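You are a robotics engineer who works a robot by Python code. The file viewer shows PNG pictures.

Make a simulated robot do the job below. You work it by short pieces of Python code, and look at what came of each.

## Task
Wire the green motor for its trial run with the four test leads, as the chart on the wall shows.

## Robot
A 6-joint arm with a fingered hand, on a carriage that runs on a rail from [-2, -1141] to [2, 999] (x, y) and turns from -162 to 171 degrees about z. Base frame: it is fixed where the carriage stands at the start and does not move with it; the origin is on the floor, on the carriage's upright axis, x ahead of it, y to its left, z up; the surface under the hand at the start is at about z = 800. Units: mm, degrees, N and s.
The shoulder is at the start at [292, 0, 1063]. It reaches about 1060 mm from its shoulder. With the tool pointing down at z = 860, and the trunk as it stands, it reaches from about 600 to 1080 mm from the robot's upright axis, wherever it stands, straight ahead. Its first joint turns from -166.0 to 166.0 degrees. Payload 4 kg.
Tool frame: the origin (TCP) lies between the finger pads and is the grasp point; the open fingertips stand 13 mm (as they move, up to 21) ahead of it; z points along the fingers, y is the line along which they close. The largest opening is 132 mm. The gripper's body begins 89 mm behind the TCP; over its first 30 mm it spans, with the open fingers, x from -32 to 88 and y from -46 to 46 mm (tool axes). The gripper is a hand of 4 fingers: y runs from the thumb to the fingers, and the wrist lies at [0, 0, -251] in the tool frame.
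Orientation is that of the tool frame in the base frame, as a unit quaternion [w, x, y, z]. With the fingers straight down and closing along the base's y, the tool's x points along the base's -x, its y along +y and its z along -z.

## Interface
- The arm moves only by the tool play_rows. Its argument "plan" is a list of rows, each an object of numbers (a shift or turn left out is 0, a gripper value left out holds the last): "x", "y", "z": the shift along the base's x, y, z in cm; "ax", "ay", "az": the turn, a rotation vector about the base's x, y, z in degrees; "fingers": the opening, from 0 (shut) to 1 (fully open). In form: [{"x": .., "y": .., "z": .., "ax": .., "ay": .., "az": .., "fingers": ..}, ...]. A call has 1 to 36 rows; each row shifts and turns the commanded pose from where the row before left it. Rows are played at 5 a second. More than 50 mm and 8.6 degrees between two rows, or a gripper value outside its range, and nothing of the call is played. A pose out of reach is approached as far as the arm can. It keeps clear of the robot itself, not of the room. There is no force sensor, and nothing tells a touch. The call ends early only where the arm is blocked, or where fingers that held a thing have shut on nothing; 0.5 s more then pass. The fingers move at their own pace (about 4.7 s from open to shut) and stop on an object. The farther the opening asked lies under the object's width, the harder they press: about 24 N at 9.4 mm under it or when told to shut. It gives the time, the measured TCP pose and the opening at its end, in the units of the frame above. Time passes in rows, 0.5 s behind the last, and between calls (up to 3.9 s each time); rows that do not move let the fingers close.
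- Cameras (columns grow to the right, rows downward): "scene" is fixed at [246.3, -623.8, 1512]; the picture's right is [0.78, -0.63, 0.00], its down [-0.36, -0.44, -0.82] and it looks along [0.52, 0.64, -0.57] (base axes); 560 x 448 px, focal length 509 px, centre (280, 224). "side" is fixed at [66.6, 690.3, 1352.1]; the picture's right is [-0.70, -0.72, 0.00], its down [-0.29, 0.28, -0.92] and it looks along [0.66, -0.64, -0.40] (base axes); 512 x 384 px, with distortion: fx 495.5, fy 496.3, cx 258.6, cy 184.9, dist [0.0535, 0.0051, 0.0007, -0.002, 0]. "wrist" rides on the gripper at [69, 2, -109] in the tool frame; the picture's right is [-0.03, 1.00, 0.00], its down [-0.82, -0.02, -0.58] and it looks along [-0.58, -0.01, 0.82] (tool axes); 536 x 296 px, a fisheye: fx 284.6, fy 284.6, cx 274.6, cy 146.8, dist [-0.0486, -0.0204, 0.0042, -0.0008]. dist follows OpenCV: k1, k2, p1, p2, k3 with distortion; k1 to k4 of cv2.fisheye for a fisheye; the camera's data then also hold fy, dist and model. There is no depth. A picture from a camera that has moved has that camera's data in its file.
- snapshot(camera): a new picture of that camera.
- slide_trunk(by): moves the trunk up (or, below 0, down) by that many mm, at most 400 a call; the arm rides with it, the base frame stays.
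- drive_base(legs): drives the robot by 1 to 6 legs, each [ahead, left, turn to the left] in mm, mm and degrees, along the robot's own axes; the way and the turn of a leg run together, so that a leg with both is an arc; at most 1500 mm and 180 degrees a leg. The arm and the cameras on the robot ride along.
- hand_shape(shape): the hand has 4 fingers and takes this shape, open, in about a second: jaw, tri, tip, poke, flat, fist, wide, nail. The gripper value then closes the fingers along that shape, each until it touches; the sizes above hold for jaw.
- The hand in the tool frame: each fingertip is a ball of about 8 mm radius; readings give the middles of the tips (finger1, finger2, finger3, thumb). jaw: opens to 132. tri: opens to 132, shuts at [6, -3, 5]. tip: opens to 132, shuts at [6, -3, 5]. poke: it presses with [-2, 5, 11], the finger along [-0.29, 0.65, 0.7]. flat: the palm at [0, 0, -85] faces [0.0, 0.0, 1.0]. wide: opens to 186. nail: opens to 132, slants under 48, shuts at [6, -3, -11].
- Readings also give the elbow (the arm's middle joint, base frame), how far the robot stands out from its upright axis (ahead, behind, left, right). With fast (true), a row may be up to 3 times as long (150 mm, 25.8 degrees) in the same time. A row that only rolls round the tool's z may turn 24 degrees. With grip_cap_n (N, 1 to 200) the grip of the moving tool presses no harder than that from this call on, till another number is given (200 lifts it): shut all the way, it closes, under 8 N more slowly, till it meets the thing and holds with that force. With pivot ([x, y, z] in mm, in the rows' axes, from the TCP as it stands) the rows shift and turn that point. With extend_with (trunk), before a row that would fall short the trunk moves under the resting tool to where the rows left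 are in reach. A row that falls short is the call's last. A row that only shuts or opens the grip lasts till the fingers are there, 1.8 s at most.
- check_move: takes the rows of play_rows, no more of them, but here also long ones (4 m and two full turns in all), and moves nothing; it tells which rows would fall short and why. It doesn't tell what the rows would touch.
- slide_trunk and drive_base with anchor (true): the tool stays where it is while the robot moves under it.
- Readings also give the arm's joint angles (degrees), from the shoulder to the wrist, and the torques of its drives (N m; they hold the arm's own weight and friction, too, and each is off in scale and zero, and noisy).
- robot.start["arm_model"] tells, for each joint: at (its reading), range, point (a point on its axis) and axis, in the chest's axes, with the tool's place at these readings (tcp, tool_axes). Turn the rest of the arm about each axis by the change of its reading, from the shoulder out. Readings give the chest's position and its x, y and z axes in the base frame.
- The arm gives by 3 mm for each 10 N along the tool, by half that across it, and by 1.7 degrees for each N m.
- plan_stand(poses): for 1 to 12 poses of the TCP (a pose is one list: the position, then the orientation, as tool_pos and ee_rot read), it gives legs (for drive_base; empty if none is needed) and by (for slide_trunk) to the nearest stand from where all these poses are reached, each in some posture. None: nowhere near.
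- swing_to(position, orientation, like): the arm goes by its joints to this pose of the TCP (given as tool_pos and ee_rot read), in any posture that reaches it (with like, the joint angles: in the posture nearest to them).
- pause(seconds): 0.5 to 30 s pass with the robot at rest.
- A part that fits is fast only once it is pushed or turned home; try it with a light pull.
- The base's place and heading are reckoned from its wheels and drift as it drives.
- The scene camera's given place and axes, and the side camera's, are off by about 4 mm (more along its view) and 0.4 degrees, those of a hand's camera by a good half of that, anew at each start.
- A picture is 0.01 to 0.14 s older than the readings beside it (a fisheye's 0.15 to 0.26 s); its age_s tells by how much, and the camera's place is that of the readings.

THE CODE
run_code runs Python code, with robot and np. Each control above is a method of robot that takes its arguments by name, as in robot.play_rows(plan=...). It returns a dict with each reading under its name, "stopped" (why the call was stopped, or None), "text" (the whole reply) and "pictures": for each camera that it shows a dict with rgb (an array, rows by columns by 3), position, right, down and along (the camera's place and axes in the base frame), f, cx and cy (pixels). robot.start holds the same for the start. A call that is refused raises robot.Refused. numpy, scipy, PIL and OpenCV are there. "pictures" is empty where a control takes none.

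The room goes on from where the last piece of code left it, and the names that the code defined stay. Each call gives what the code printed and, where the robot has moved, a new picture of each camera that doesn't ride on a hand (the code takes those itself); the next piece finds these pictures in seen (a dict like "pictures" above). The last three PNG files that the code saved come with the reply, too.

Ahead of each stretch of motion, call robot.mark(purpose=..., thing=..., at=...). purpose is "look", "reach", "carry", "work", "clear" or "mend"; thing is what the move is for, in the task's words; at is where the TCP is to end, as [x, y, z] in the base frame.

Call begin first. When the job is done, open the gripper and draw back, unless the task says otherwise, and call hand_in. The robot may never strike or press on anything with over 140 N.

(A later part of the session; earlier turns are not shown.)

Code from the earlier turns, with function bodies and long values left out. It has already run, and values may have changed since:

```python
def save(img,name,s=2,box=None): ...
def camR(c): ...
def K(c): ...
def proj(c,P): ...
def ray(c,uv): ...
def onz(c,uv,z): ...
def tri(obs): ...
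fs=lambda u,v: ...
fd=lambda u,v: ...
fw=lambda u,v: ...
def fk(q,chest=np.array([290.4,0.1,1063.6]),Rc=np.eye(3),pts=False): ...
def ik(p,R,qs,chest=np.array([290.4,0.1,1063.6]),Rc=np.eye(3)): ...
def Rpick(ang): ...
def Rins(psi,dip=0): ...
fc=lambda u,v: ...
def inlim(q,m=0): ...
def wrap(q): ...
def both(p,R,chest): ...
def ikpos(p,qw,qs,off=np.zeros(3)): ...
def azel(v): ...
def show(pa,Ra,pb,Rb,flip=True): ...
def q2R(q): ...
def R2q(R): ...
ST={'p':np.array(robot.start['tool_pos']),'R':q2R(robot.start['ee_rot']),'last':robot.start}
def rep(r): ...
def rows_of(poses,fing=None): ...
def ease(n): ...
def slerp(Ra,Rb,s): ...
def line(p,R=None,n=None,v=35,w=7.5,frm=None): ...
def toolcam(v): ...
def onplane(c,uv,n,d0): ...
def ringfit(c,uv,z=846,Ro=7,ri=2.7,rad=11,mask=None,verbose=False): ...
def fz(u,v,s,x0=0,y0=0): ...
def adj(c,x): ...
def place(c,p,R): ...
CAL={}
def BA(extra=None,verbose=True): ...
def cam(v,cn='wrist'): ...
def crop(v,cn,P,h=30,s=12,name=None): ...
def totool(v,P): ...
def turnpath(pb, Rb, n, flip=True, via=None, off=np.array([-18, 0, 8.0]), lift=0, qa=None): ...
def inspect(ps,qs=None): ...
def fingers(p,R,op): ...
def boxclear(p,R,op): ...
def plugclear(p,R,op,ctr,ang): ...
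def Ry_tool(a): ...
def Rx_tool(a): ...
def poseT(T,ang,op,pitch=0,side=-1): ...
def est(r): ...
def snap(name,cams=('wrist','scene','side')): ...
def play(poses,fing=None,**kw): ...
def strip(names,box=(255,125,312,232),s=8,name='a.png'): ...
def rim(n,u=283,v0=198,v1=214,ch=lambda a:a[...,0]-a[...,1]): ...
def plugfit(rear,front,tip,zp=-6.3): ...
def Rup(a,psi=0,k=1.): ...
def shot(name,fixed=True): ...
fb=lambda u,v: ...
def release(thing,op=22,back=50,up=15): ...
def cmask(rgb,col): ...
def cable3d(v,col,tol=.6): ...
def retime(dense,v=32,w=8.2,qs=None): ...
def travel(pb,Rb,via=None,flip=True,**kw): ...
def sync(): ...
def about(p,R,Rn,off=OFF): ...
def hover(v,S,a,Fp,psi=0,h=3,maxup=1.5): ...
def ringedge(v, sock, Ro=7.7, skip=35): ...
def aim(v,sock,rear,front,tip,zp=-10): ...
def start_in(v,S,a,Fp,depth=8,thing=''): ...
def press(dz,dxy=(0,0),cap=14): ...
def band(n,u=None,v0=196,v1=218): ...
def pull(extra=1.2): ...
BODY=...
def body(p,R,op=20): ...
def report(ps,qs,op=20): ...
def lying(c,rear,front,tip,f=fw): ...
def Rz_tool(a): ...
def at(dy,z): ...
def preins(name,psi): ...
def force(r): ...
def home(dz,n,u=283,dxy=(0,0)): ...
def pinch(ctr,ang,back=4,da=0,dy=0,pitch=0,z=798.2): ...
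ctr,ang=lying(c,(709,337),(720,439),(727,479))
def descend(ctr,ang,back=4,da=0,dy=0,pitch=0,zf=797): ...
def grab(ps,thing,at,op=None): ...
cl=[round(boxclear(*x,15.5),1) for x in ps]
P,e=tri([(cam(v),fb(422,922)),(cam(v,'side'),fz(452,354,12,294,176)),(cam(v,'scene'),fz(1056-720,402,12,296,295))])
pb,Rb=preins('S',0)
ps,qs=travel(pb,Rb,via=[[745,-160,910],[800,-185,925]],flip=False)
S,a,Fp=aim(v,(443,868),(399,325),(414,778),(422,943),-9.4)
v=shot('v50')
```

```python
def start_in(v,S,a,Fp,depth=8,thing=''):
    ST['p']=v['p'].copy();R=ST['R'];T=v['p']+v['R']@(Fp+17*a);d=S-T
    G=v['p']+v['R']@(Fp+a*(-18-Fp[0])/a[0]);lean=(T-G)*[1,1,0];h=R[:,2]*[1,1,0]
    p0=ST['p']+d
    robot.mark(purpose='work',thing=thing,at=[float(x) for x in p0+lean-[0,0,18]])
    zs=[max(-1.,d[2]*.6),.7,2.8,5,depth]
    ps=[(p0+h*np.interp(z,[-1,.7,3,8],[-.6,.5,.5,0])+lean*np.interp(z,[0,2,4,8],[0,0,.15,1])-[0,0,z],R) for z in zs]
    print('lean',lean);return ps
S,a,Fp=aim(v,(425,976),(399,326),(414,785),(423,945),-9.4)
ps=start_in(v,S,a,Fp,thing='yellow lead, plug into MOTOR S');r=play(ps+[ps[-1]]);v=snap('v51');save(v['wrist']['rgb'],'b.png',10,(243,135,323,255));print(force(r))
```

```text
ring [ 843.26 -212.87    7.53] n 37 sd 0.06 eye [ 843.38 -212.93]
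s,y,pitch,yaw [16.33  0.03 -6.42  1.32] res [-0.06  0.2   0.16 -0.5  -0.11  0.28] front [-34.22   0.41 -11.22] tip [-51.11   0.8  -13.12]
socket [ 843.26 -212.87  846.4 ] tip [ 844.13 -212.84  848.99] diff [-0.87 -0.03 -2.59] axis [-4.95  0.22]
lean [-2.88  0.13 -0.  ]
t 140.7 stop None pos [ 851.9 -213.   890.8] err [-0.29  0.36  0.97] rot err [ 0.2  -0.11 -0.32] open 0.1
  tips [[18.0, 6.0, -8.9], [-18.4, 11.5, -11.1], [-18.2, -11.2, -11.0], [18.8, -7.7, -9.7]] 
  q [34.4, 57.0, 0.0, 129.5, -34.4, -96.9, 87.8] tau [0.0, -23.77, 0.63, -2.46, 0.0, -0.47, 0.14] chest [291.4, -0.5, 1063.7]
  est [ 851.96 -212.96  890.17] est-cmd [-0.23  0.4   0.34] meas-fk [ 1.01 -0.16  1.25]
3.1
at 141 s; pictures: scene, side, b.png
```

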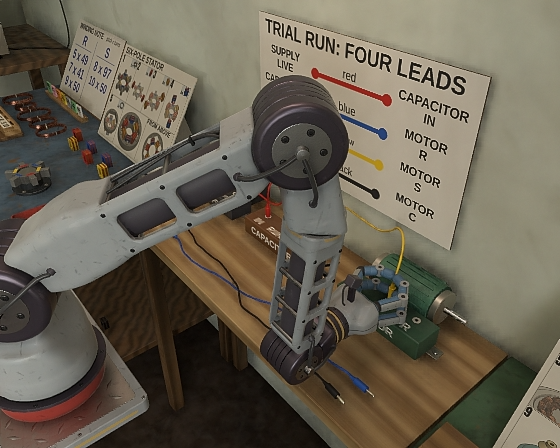

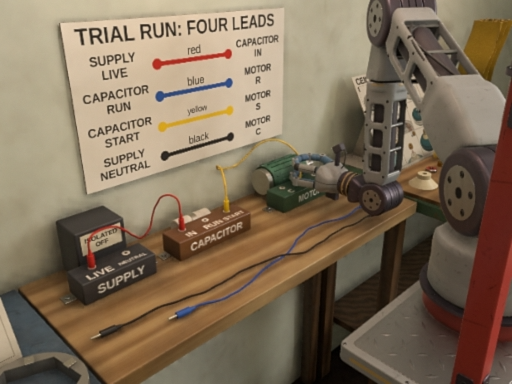

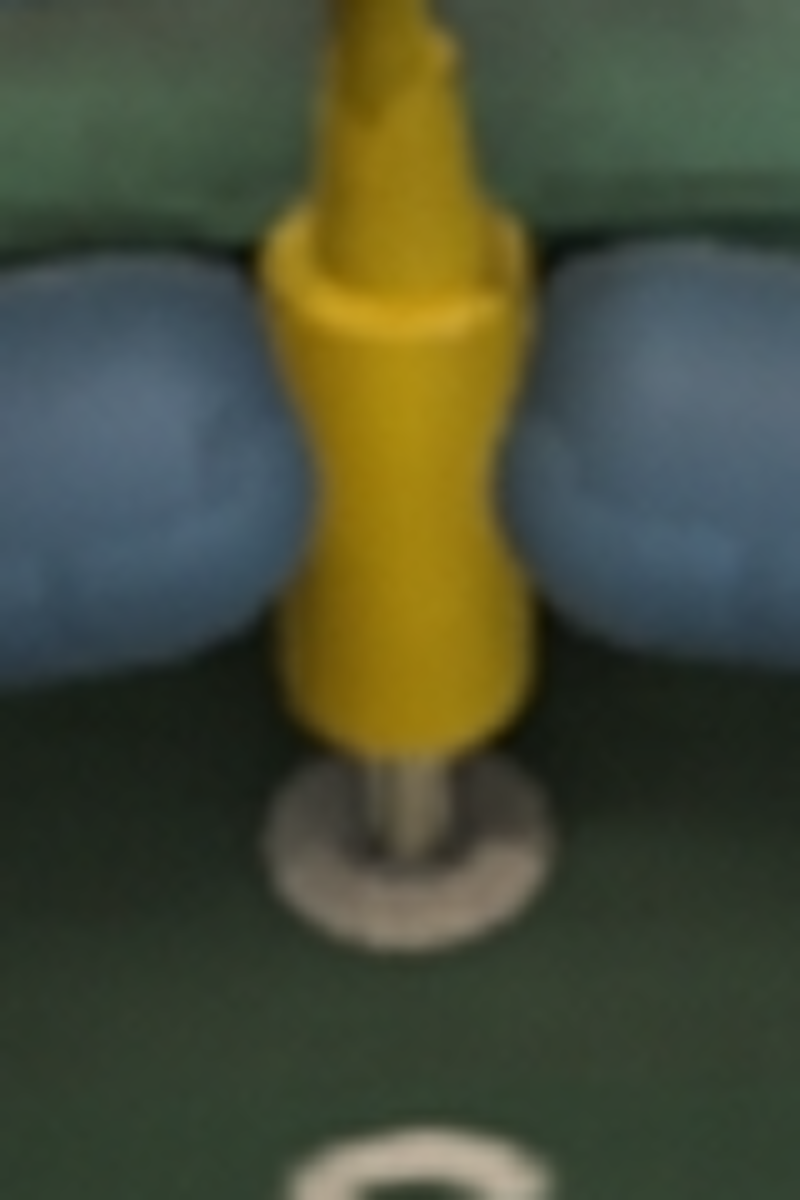

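```python
home(16.3,'v52')
```

```text
t 143.7 stop None pos [ 851.9 -213.2  878.5] err [-0.29  0.16  4.97] rot err [ 0.19 -0.27 -0.16] open 0.0
  tips [[18.0, 6.0, -8.9], [-18.3, 10.3, -10.8], [-17.7, -11.6, -11.4], [18.9, -6.8, -9.9]] 
  q [34.5, 58.9, 0.0, 128.5, -34.6, -97.8, 87.3] tau [0.98, -16.84, 0.39, -0.21, 0.57, 2.36, 0.16] chest [291.6, 0.9, 1063.5]
  est [ 851.92 -213.44  878.17] est-cmd [-0.27 -0.08  4.63] meas-fk [1.07 0.3  0.76]
press N 14.4 band (np.float64(3.62), np.float64(209.68))
t 144.8 stop None pos [ 852.6 -212.6  880.5] err [0.41 0.76 0.28] rot err [ 0.36 -0.11 -0.32] open 0.0
  tips [[18.0, 6.0, -8.9], [-18.3, 10.3, -10.8], [-17.7, -11.6, -11.4], [18.9, -6.8, -9.9]] 
  q [34.4, 58.4, 0.0, 128.8, -34.5, -97.5, 87.4] tau [0.13, -26.68, 0.52, -3.62, -0.18, -1.7, 0.15] chest [292.1, 0.7, 1063.3]
  est [ 852.28 -212.71  880.58] est-cmd [0.09 0.65 0.36] meas-fk [1.63 0.08 0.06]
pull N -1.8 band (np.float64(3.36), np.float64(211.38))
at 145 s; pictures: scene, side, a.png
```

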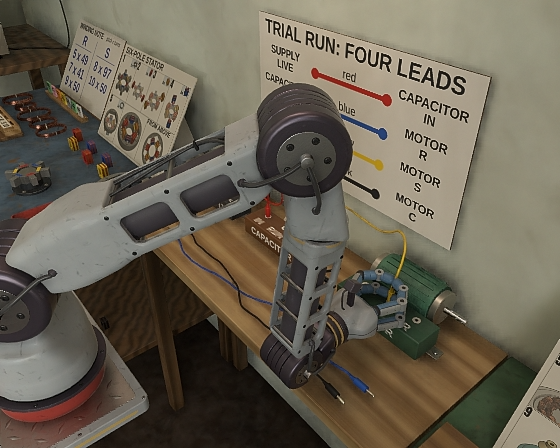

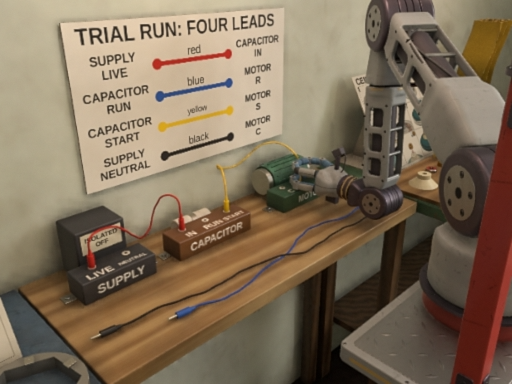

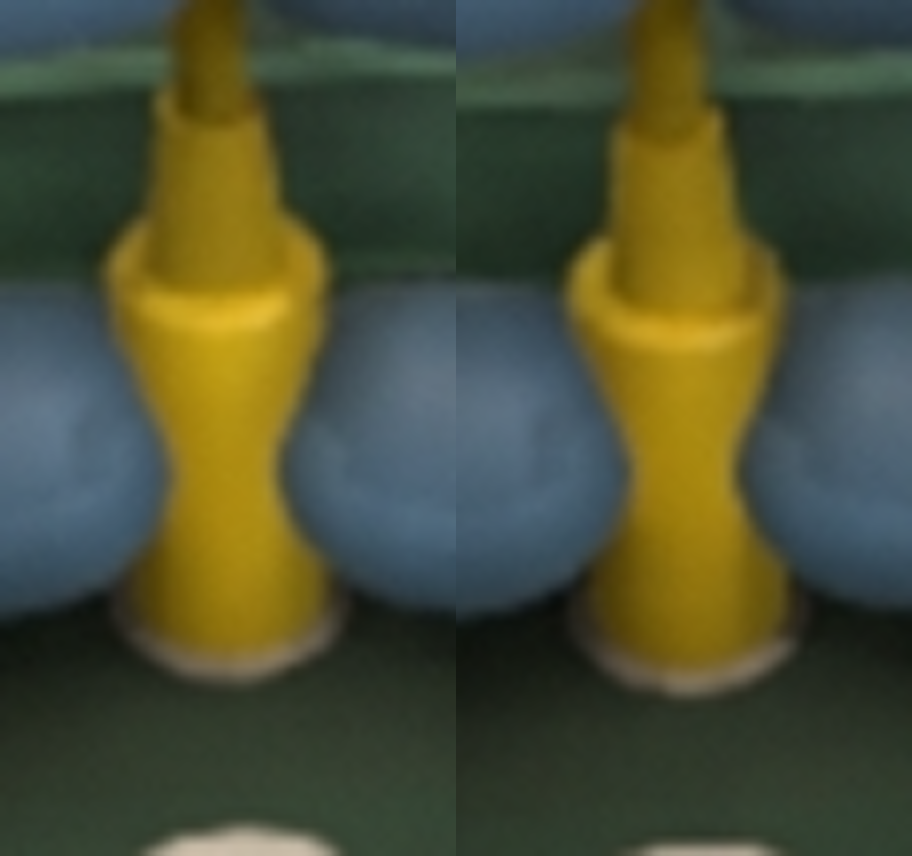

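```python
r=release('yellow lead, plug in MOTOR S',back=42);v=snap('v53');save(v['wrist']['rgb'],'a.png',2.5)
sync();ctr=np.array([644,-268,807.3]);pb,Rb=pinch(ctr,-94,3.5,z=826)
ps,qs=travel(pb,Rb,via=[[790,-220,925],[730,-270,905]],w=10)
if report(ps,qs):
    robot.mark(purpose='reach',thing='black lead, right plug',at=[float(pb[0]),float(pb[1]),797.])
    r=play(ps+[ps[-1]]*2,18/132,fast=True);v=snap('v54');save(v['wrist']['rgb'],'w.png',2.5)
```

```text
t 147.3 stop None pos [ 808.8 -212.9  894.1] err [-1.39  0.45 -0.12] rot err [ 0.2   0.05 -0.32] open 22.4
  tips [[17.5, 19.6, -11.6], [-17.5, 19.5, -10.5], [-18.2, -19.0, -11.4], [19.2, -18.9, -10.6]] 
  q [38.5, 56.5, 0.0, 135.0, -38.9, -100.5, 84.3] tau [-0.27, -24.3, 0.36, -2.37, -0.17, -1.09, 0.2] chest [291.9, 0.7, 1063.4]
  est [ 808.88 -213.13  894.37] est-cmd [-1.32  0.22  0.14] meas-fk [ 0.97  0.28 -0.24]
18 q3max 142.6 lim True every row is in reach
[(845, 807), (857, 807), (869, 807), (874, 807), (875, 806), (876, 804), (876, 801), (875, 796), (874, 789), (873, 784), (870, 776), (868, 766), (861, 756), (852, 745), (843, 733), (835, 722), (830, 714), (828, 710)]
t 151.4 stop None pos [ 646.8 -245.1  826. ] err [1.3  1.45 0.  ] rot err [ 0.07 -0.25 -0.46] open 16.5
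  tips [[18.2, 17.0, -11.7], [-18.0, 16.9, -10.9], [-17.8, -16.9, -10.3], [19.3, -17.2, -10.8]] 
  q [34.6, 30.5, 0.0, 127.1, 0.4, 22.3, -30.5] tau [-0.27, -20.65, 0.67, -6.31, -0.03, -0.09, 0.23] chest [292.0, 0.7, 1063.4]
  est [ 646.47 -244.41  825.45] est-cmd [ 0.97  2.15 -0.55] meas-fk [ 1.65 -1.26  1.12]
at 151 s; pictures: scene, side, a.png, w.png
```

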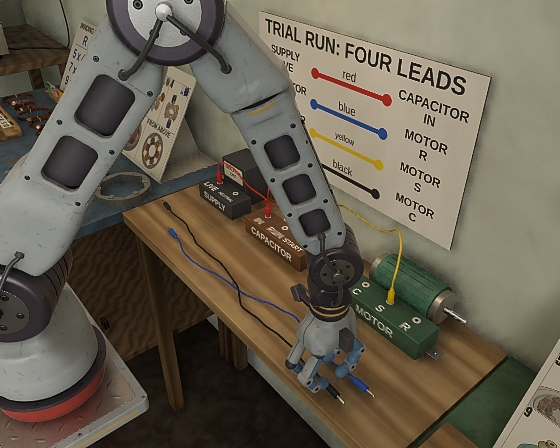

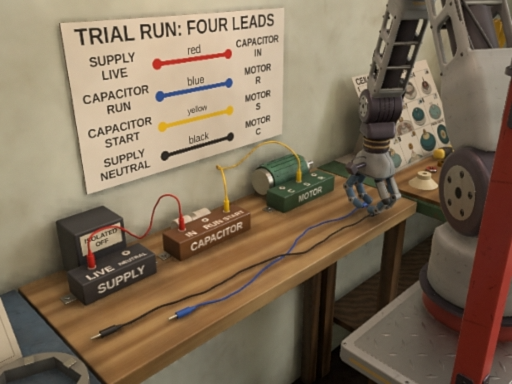

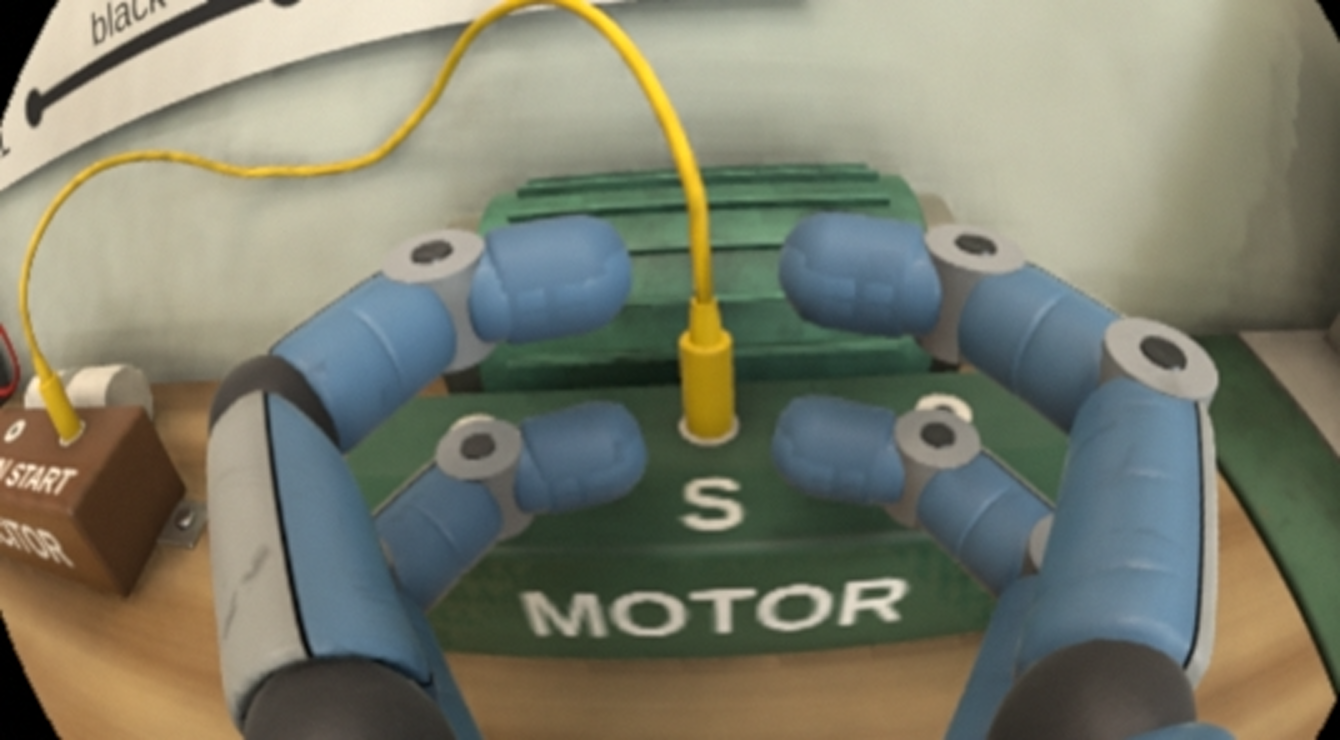

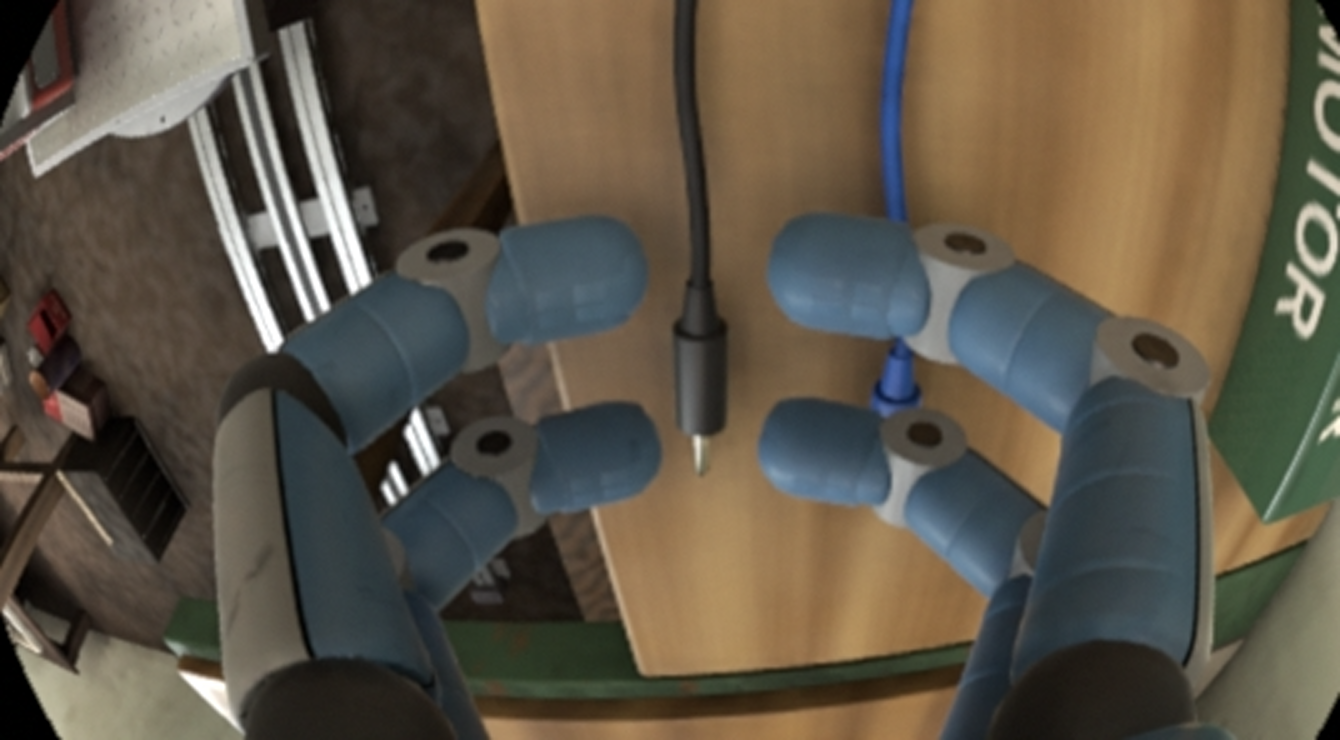

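```python
sync();c=cam(v);ctr,ang=lying(c,(700,337),(701,434),(702,475))
r=grab(descend(ctr,ang,3.5),'black lead, right plug to MOTOR C',[853,-150,900]);v=shot('v55')
```

```text
ctr [ 643.85 -265.52  807.3 ] ang -94.48520792031245 len 25.599723372658623 17.31714517895403
t 152.9 stop None pos [ 645.  -243.8  797.2] err [-0.53  0.29  0.2 ] rot err [-0.09 -0.24  0.03] open 16.5
  tips [[18.2, 17.0, -11.7], [-18.0, 16.9, -10.9], [-17.8, -16.9, -10.3], [19.3, -17.2, -10.8]] 
  q [34.9, 34.1, 0.0, 127.2, 0.4, 18.6, -30.9] tau [0.31, -21.37, 0.42, -5.95, 0.0, -0.13, 0.15] chest [292.1, 0.7, 1063.4]
  est [ 644.63 -244.83  797.54] est-cmd [-0.91 -0.74  0.54] meas-fk [ 1.72  1.61 -0.37]
t 154.7 stop None pos [ 645.2 -244.   797.3] err [-0.33  0.09  0.3 ] rot err [-0.09 -0.24  0.03] open 1.1
  tips [[18.9, 6.8, -10.3], [-18.6, 10.5, -10.9], [-18.6, -10.9, -11.0], [19.9, -7.9, -10.5]] 
  q [35.0, 34.1, 0.0, 127.2, 0.5, 18.6, -31.0] tau [0.0, -21.76, 0.29, -5.49, -0.03, -0.01, 0.25] chest [292.1, 0.7, 1063.3]
  est [ 644.5  -245.21  797.58] est-cmd [-1.03 -1.12  0.58] meas-fk [ 2.27  1.91 -0.27]
t 156.1 stop None pos [ 645.2 -247.5  824.1] err [-0.33 -3.41 -0.9 ] rot err [-0.09 -0.24  0.03] open 1.1
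  tips [[18.9, 6.8, -10.3], [-18.6, 10.5, -10.9], [-18.6, -10.9, -11.0], [19.9, -7.9, -10.5]] 
  q [35.0, 30.6, 0.0, 127.1, 0.3, 22.2, -30.8] tau [0.09, -21.45, 0.36, -6.03, 0.07, -0.07, 0.18] chest [292.1, 0.7, 1063.4]
  est [ 644.76 -246.94  824.24] est-cmd [-0.77 -2.85 -0.76] meas-fk [ 1.84 -1.04 -0.03]
side crop origin 350 172 scale 12
scene crop origin 309 359 scale 12
at 156 s; pictures: scene, side, w.png, b.png, a.png
```

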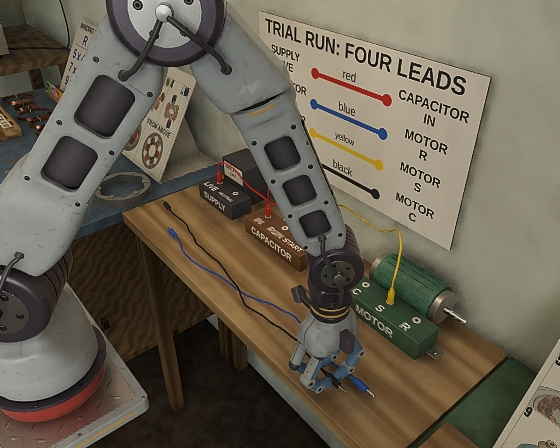

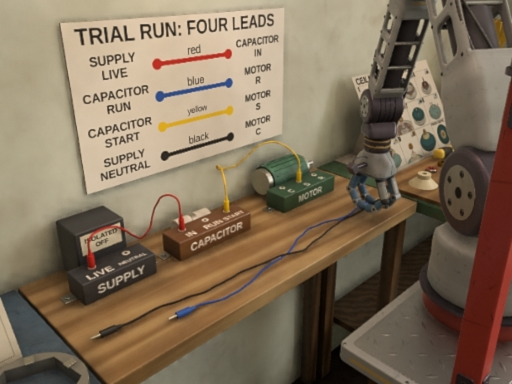

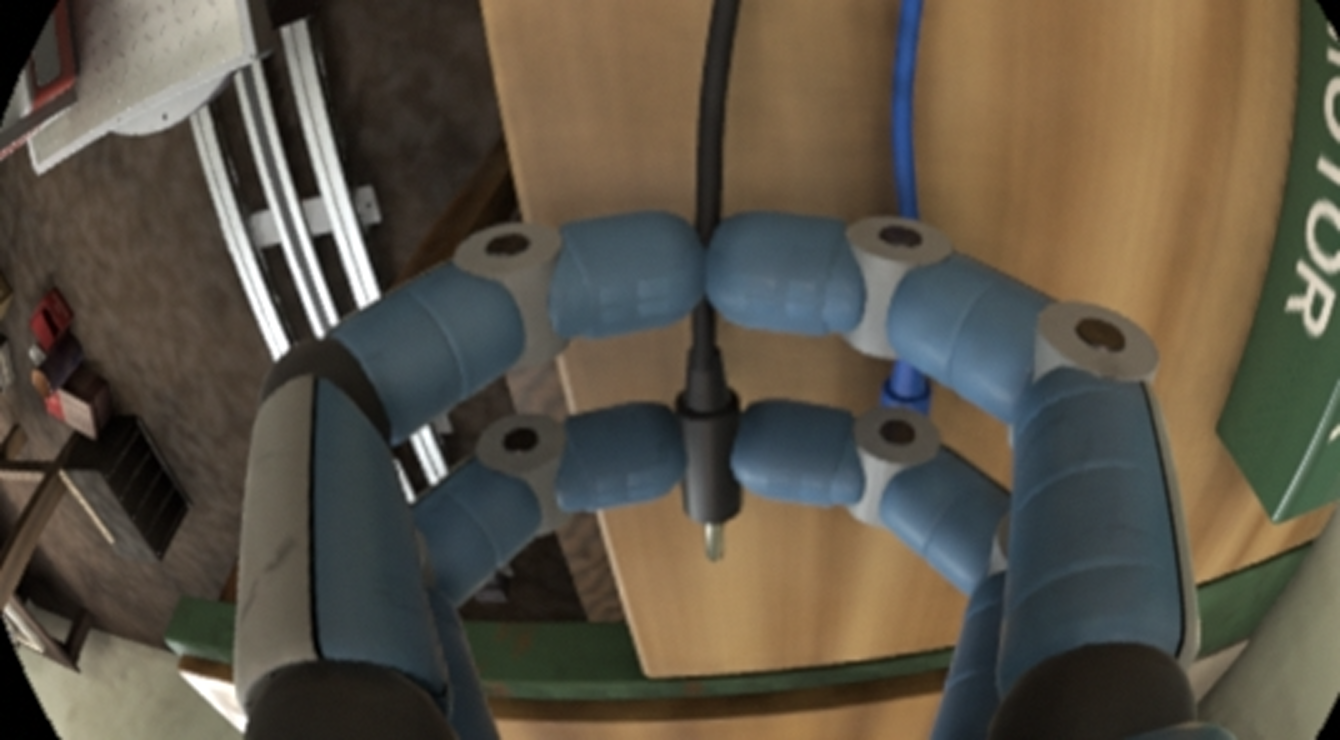

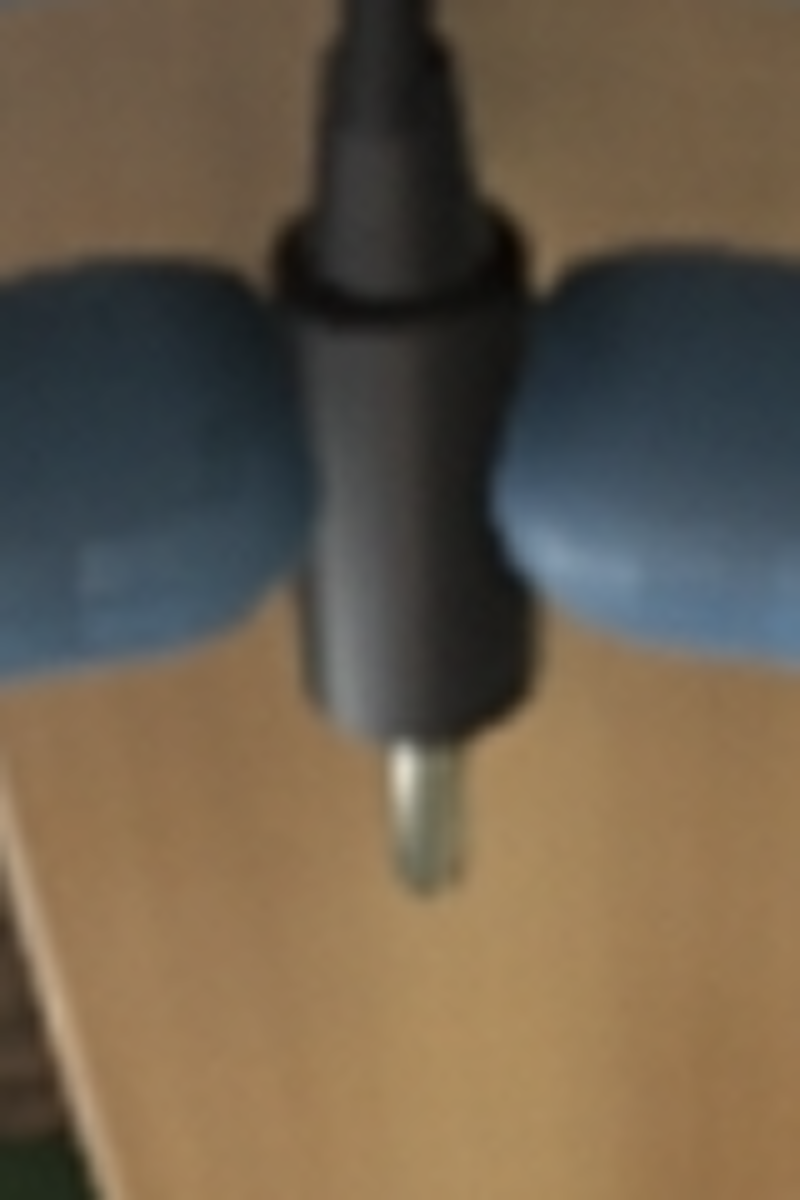

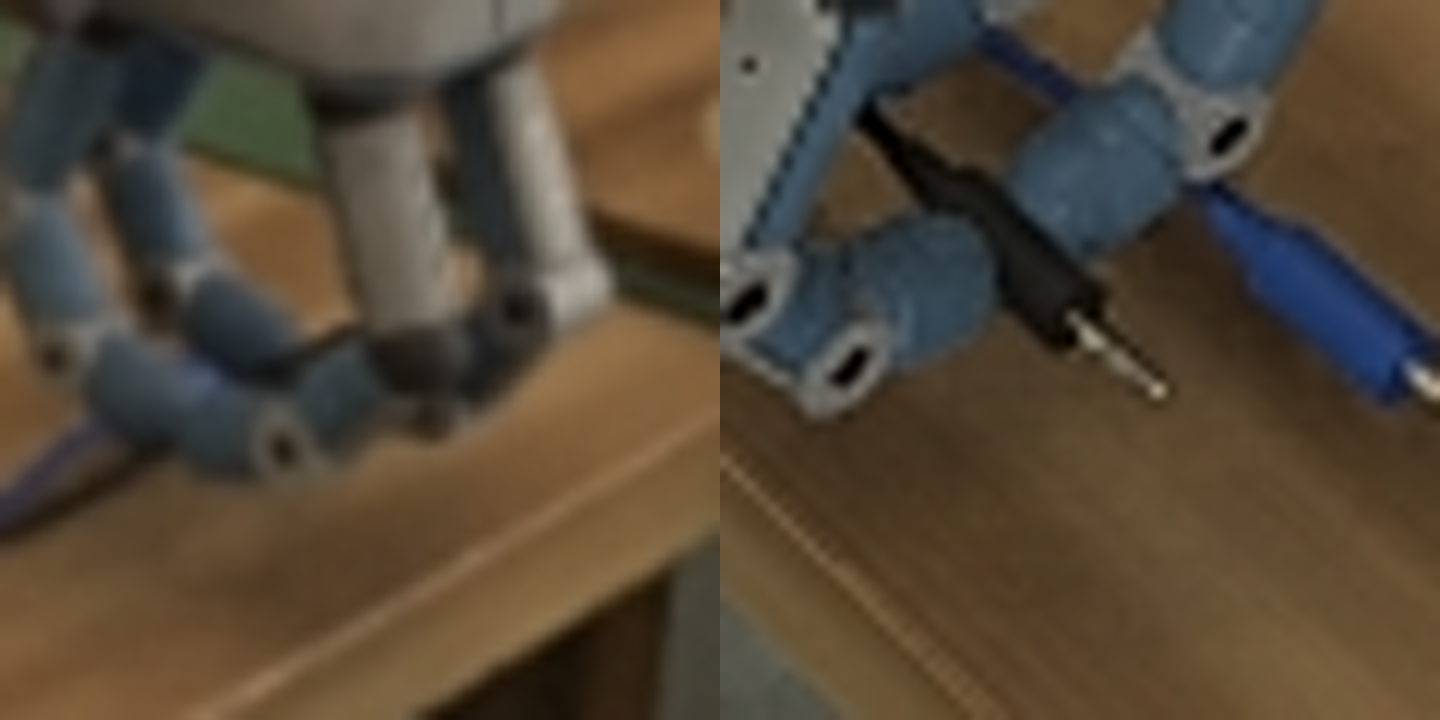

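```python
a,Fp=plugfit(fb(402,322),fb(420,747),fb(428,900),-9.3)
P,e=tri([(cam(v),fb(428,885)),(cam(v,'scene'),fz(1164-720,396,12,309,359))]);print(totool(v,P),e)
DONE=['LIVE','IN','START','S']
def nearplugs(p,R,op=6):
    Q=np.vstack(fingers(p,R,op)+[BODY@R.T+p]);Q=Q[Q[:,2]<1000]
    return round(min(np.linalg.norm(Q[:,:2]-CAL['pts'][k][:2],axis=1).min() for k in DONE)-14.5)
sync();pb,Rb=preins('C',0);pb+=[4,-1.5,0]
ps,qs=travel(pb,Rb,via=[[680,-270,900],[800,-200,920]],flip=False)
print(qs[-1],[round(q[5]) for q in qs],min(boxclear(*x,6) for x in ps),[nearplugs(*x) for x in ps])
if report(ps,qs,6) and min(nearplugs(*x) for x in ps)>10:
    r=play(ps+[ps[-1]]*2);v=shot('v56')
```

```text
s,y,pitch,yaw [15.06  0.25 -2.17  1.63] res [-0.02 -0.09  0.07  0.23 -0.05 -0.13] front [-33.04   0.67  -9.87] tip [-50.02   1.16 -10.51]
[-48.54   1.22 -11.71] [ 0.09  0.04 -0.27  0.14]
[ 26.67  52.05   0.   137.69 -27.01 -98.69  85.59] [20, 17, 11, 3, -5, -13, -21, -29, -37, -43, -51, -57, -65, -71, -77, -84, -90, -95, -98, -99] 43.410983108421306 [134, 131, 126, 119, 111, 103, 94, 82, 71, 60, 51, 42, 36, 31, 28, 25, 23, 23, 23, 23]
20 q3max 144.7 lim True every row is in reach
[(828, 706), (833, 709), (840, 714), (848, 722), (858, 729), (865, 737), (870, 746), (874, 757), (877, 768), (879, 778), (882, 789), (884, 800), (885, 809), (887, 817), (888, 824), (888, 830), (885, 835), (877, 837), (870, 839), (865, 839)]
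t 160.5 stop None pos [ 841.5 -149.8  915.6] err [0.41 0.48 0.19] rot err [0.32 0.24 0.  ] open 1.1
  tips [[18.9, 6.8, -10.3], [-18.6, 10.5, -10.9], [-18.6, -10.9, -11.0], [19.9, -7.9, -10.5]] 
  q [26.6, 51.7, 0.0, 137.9, -26.9, -98.4, 85.9] tau [0.11, -24.18, 0.68, -2.73, -0.01, -1.25, 0.15] chest [292.1, 0.7, 1063.3]
  est [ 841.75 -149.82  916.44] est-cmd [0.66 0.45 1.03] meas-fk [ 0.68 -0.06 -1.19]
side crop origin 255 145 scale 12
scene crop origin 335 242 scale 12
at 161 s; pictures: scene, side, w.png, b.png, a.png
```

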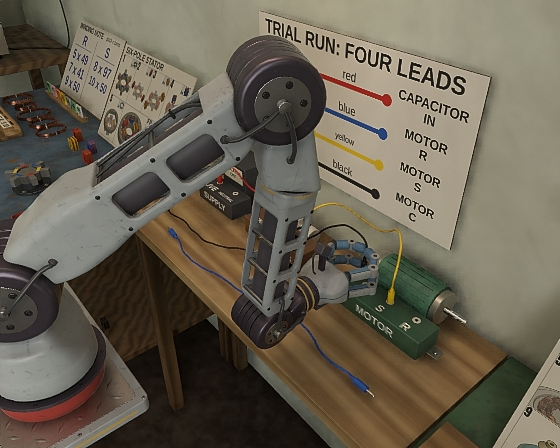

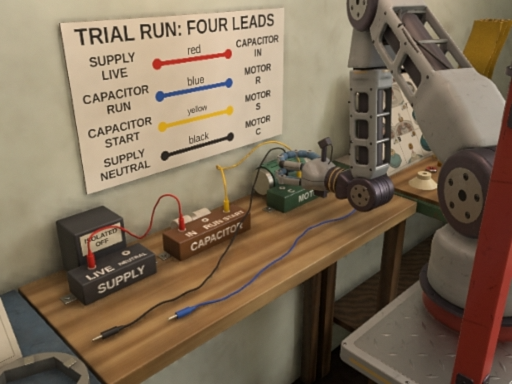

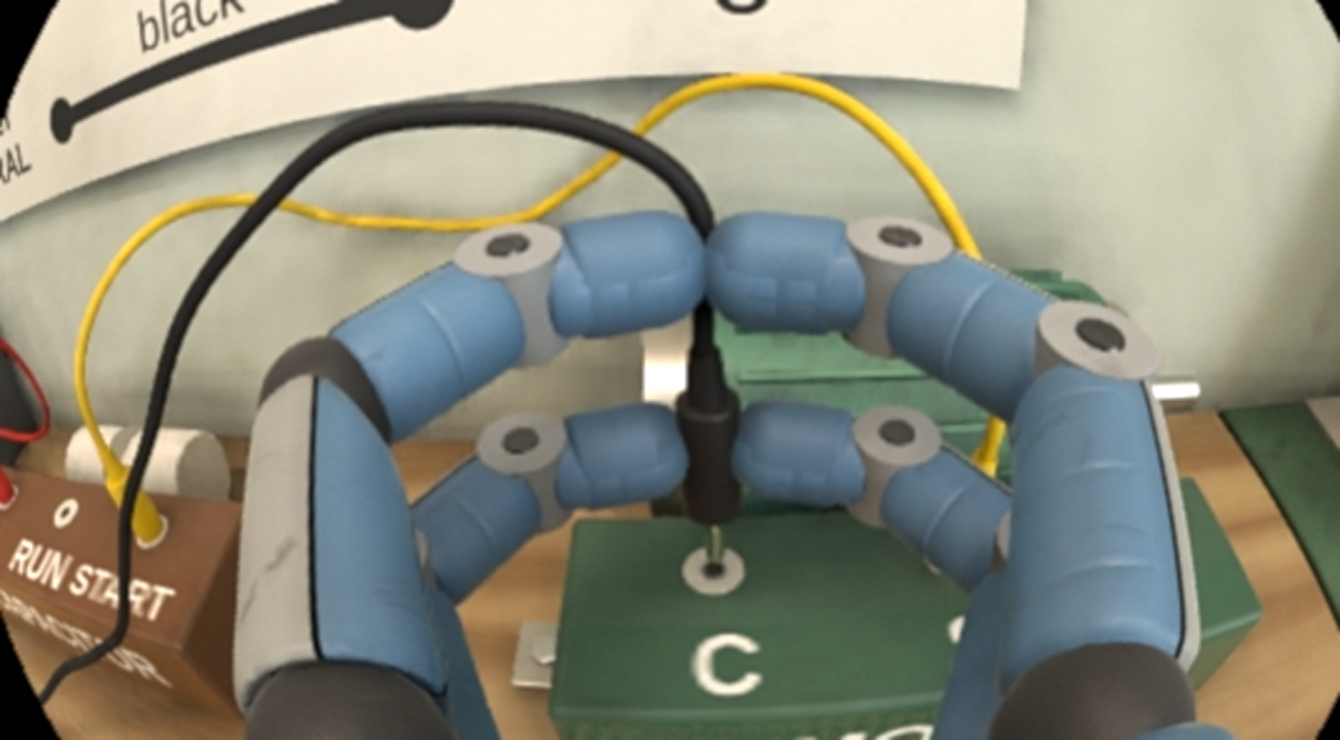

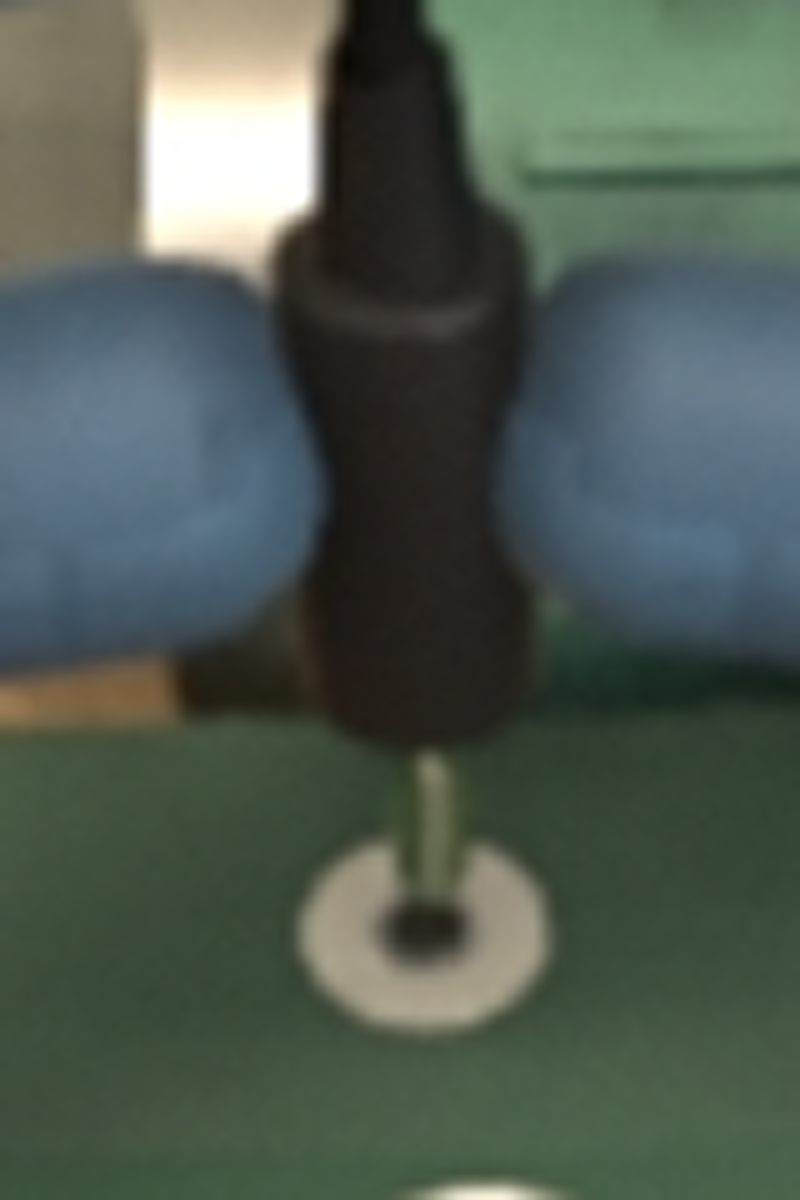

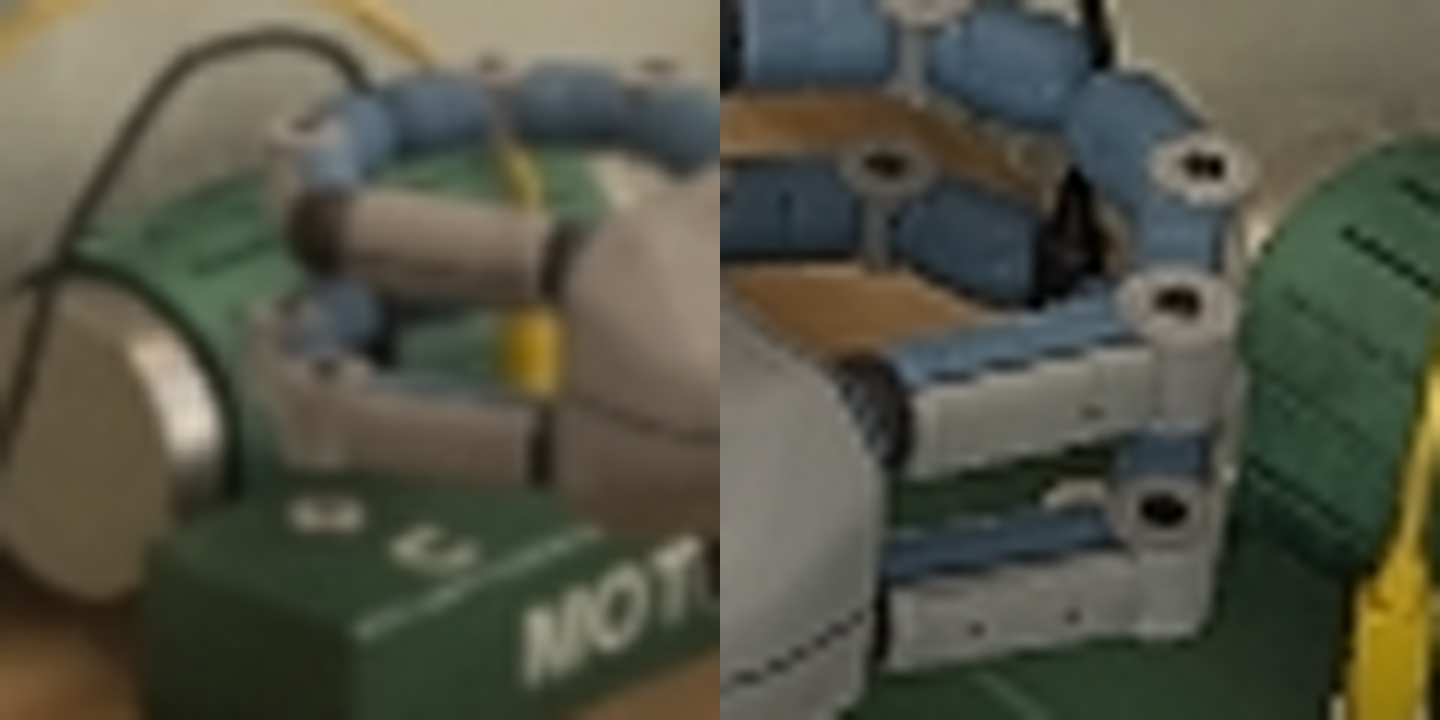

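```python
S,a,Fp=aim(v,(425,931),(402,322),(422,750),(431,903),-9.4)
r=hover(v,S,a,Fp,psi=0,h=2);v=shot('v57',False)
```

```text
ring [ 843.51 -150.89    7.63] n 37 sd 0.08 eye [ 843.39 -150.91]
s,y,pitch,yaw [15.06  0.29 -2.44  1.83] res [-0.02 -0.06  0.07  0.15 -0.05 -0.09] front [-33.04   0.77 -10.04] tip [-50.02   1.31 -10.77]
socket [ 843.51 -150.89  846.4 ] tip [ 830.81 -150.9   866.45] diff [ 12.7    0.01 -20.05] axis [-2.64 -1.57]
t 162.0 stop None pos [ 853.2 -150.4  897.7] err [ 0.06  1.02 -0.96] rot err [0.11 0.2  0.  ] open 1.1
  tips [[18.9, 6.8, -10.3], [-18.6, 10.5, -10.9], [-18.6, -10.9, -11.0], [19.0, -6.3, -10.2]] 
  q [25.9, 55.7, 0.0, 134.6, -26.4, -100.4, 87.4] tau [-0.01, -25.86, 0.4, -2.75, -0.09, -1.34, 0.19] chest [292.1, 0.7, 1063.3]
  est [ 853.24 -150.53  897.65] est-cmd [ 0.1   0.89 -1.01] meas-fk [1.03 0.11 0.28]
at 162 s; pictures: scene, side, w.png, b.png
```

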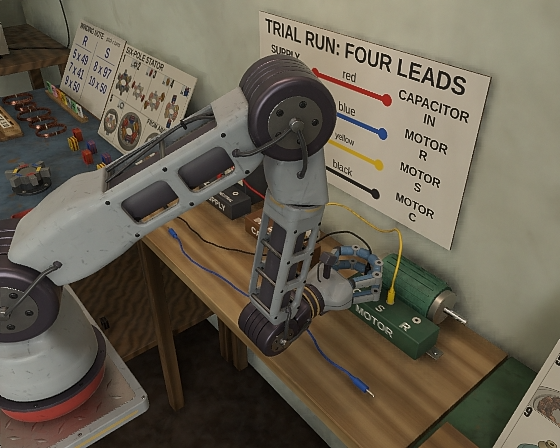

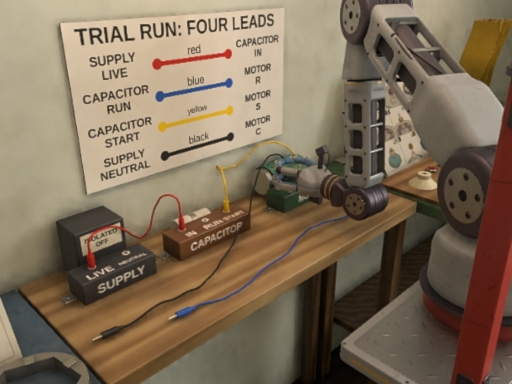

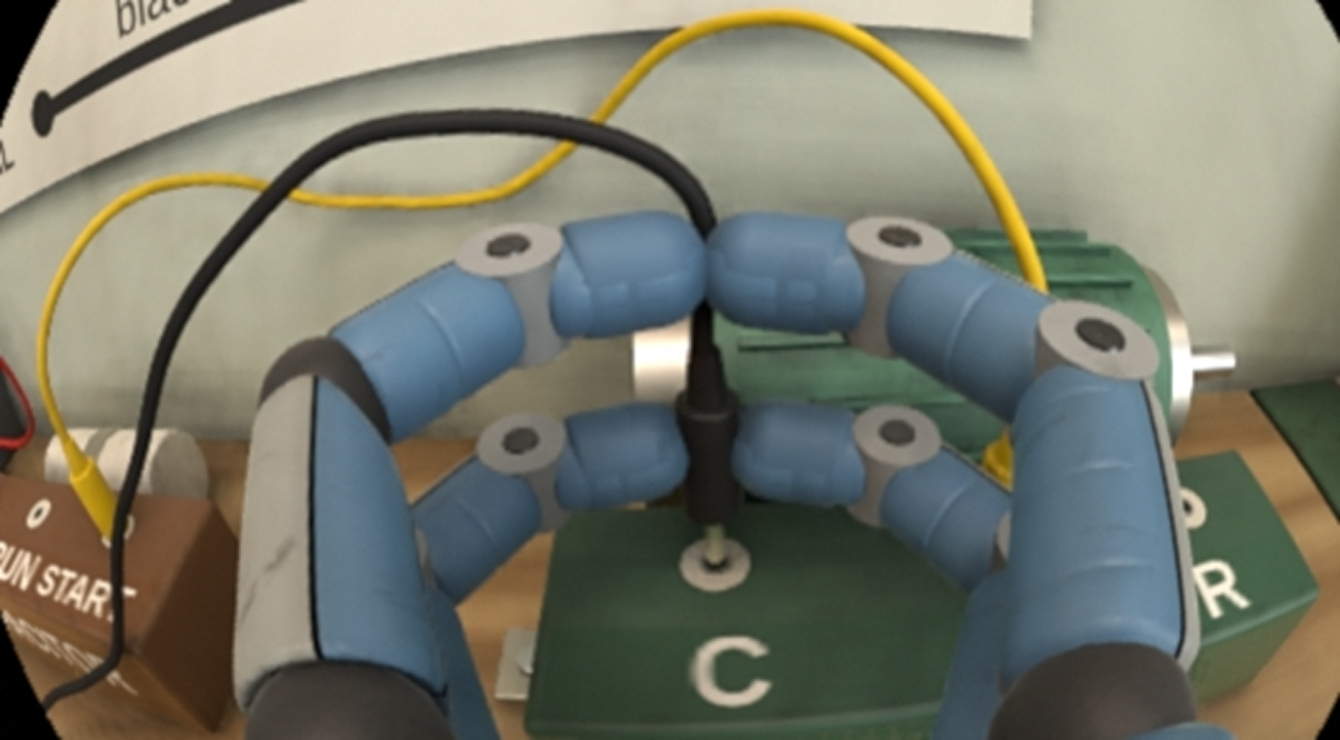

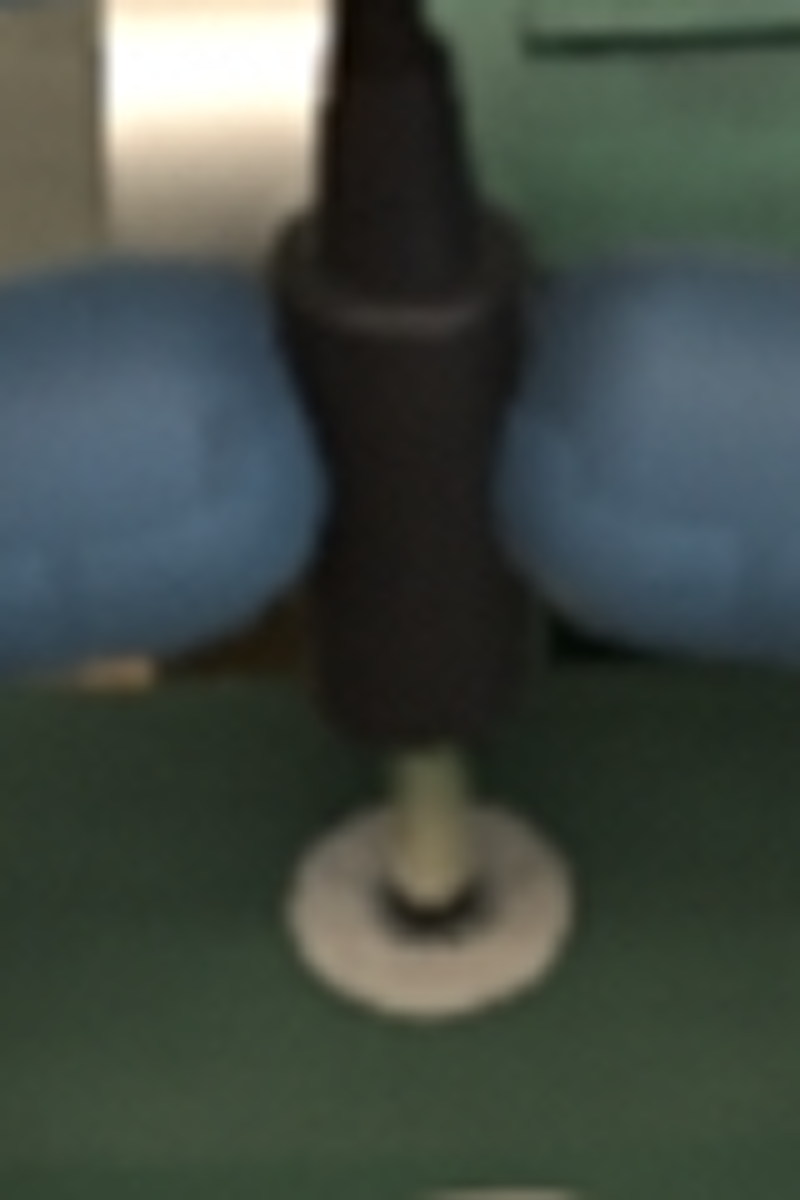

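```python
S,a,Fp=aim(v,(431,908),(402,322),(422,750),(430,907),-9.4)
ps=start_in(v,S,a,Fp,depth=7.5,thing='black lead, plug into MOTOR C');r=play(ps+[ps[-1]]);v=snap('v58');save(v['wrist']['rgb'],'b.png',10,(243,135,323,255));print(force(r))
```

```text
ring [ 843.36 -150.13    7.55] n 37 sd 0.09 eye [ 843.02 -150.14]
s,y,pitch,yaw [15.11  0.28 -2.77  1.77] res [-0.01 -0.12  0.03  0.31 -0.02 -0.17] front [-33.09   0.75 -10.13] tip [-50.06   1.27 -10.95]
socket [ 843.36 -150.13  846.4 ] tip [ 843.35 -150.09  847.36] diff [ 0.01 -0.04 -0.96] axis [-1.56  0.19]
lean [-0.88  0.1  -0.  ]
t 163.3 stop None pos [ 852.9 -149.8  890.1] err [0.38 0.67 0.91] rot err [ 0.51 -0.12  0.09] open 1.3
  tips [[18.9, 6.8, -10.3], [-18.6, 10.5, -10.9], [-18.6, -10.9, -11.0], [19.2, -6.8, -10.4]] 
  q [25.9, 57.1, 0.0, 134.1, -26.5, -101.6, 87.3] tau [-0.19, -23.61, 0.47, -1.98, -0.07, -0.57, 0.19] chest [292.0, 0.7, 1063.4]
  est [ 852.56 -150.05  890.44] est-cmd [0.04 0.42 1.25] meas-fk [ 1.67  0.32 -0.37]
2.7
at 164 s; pictures: scene, side, b.png
```

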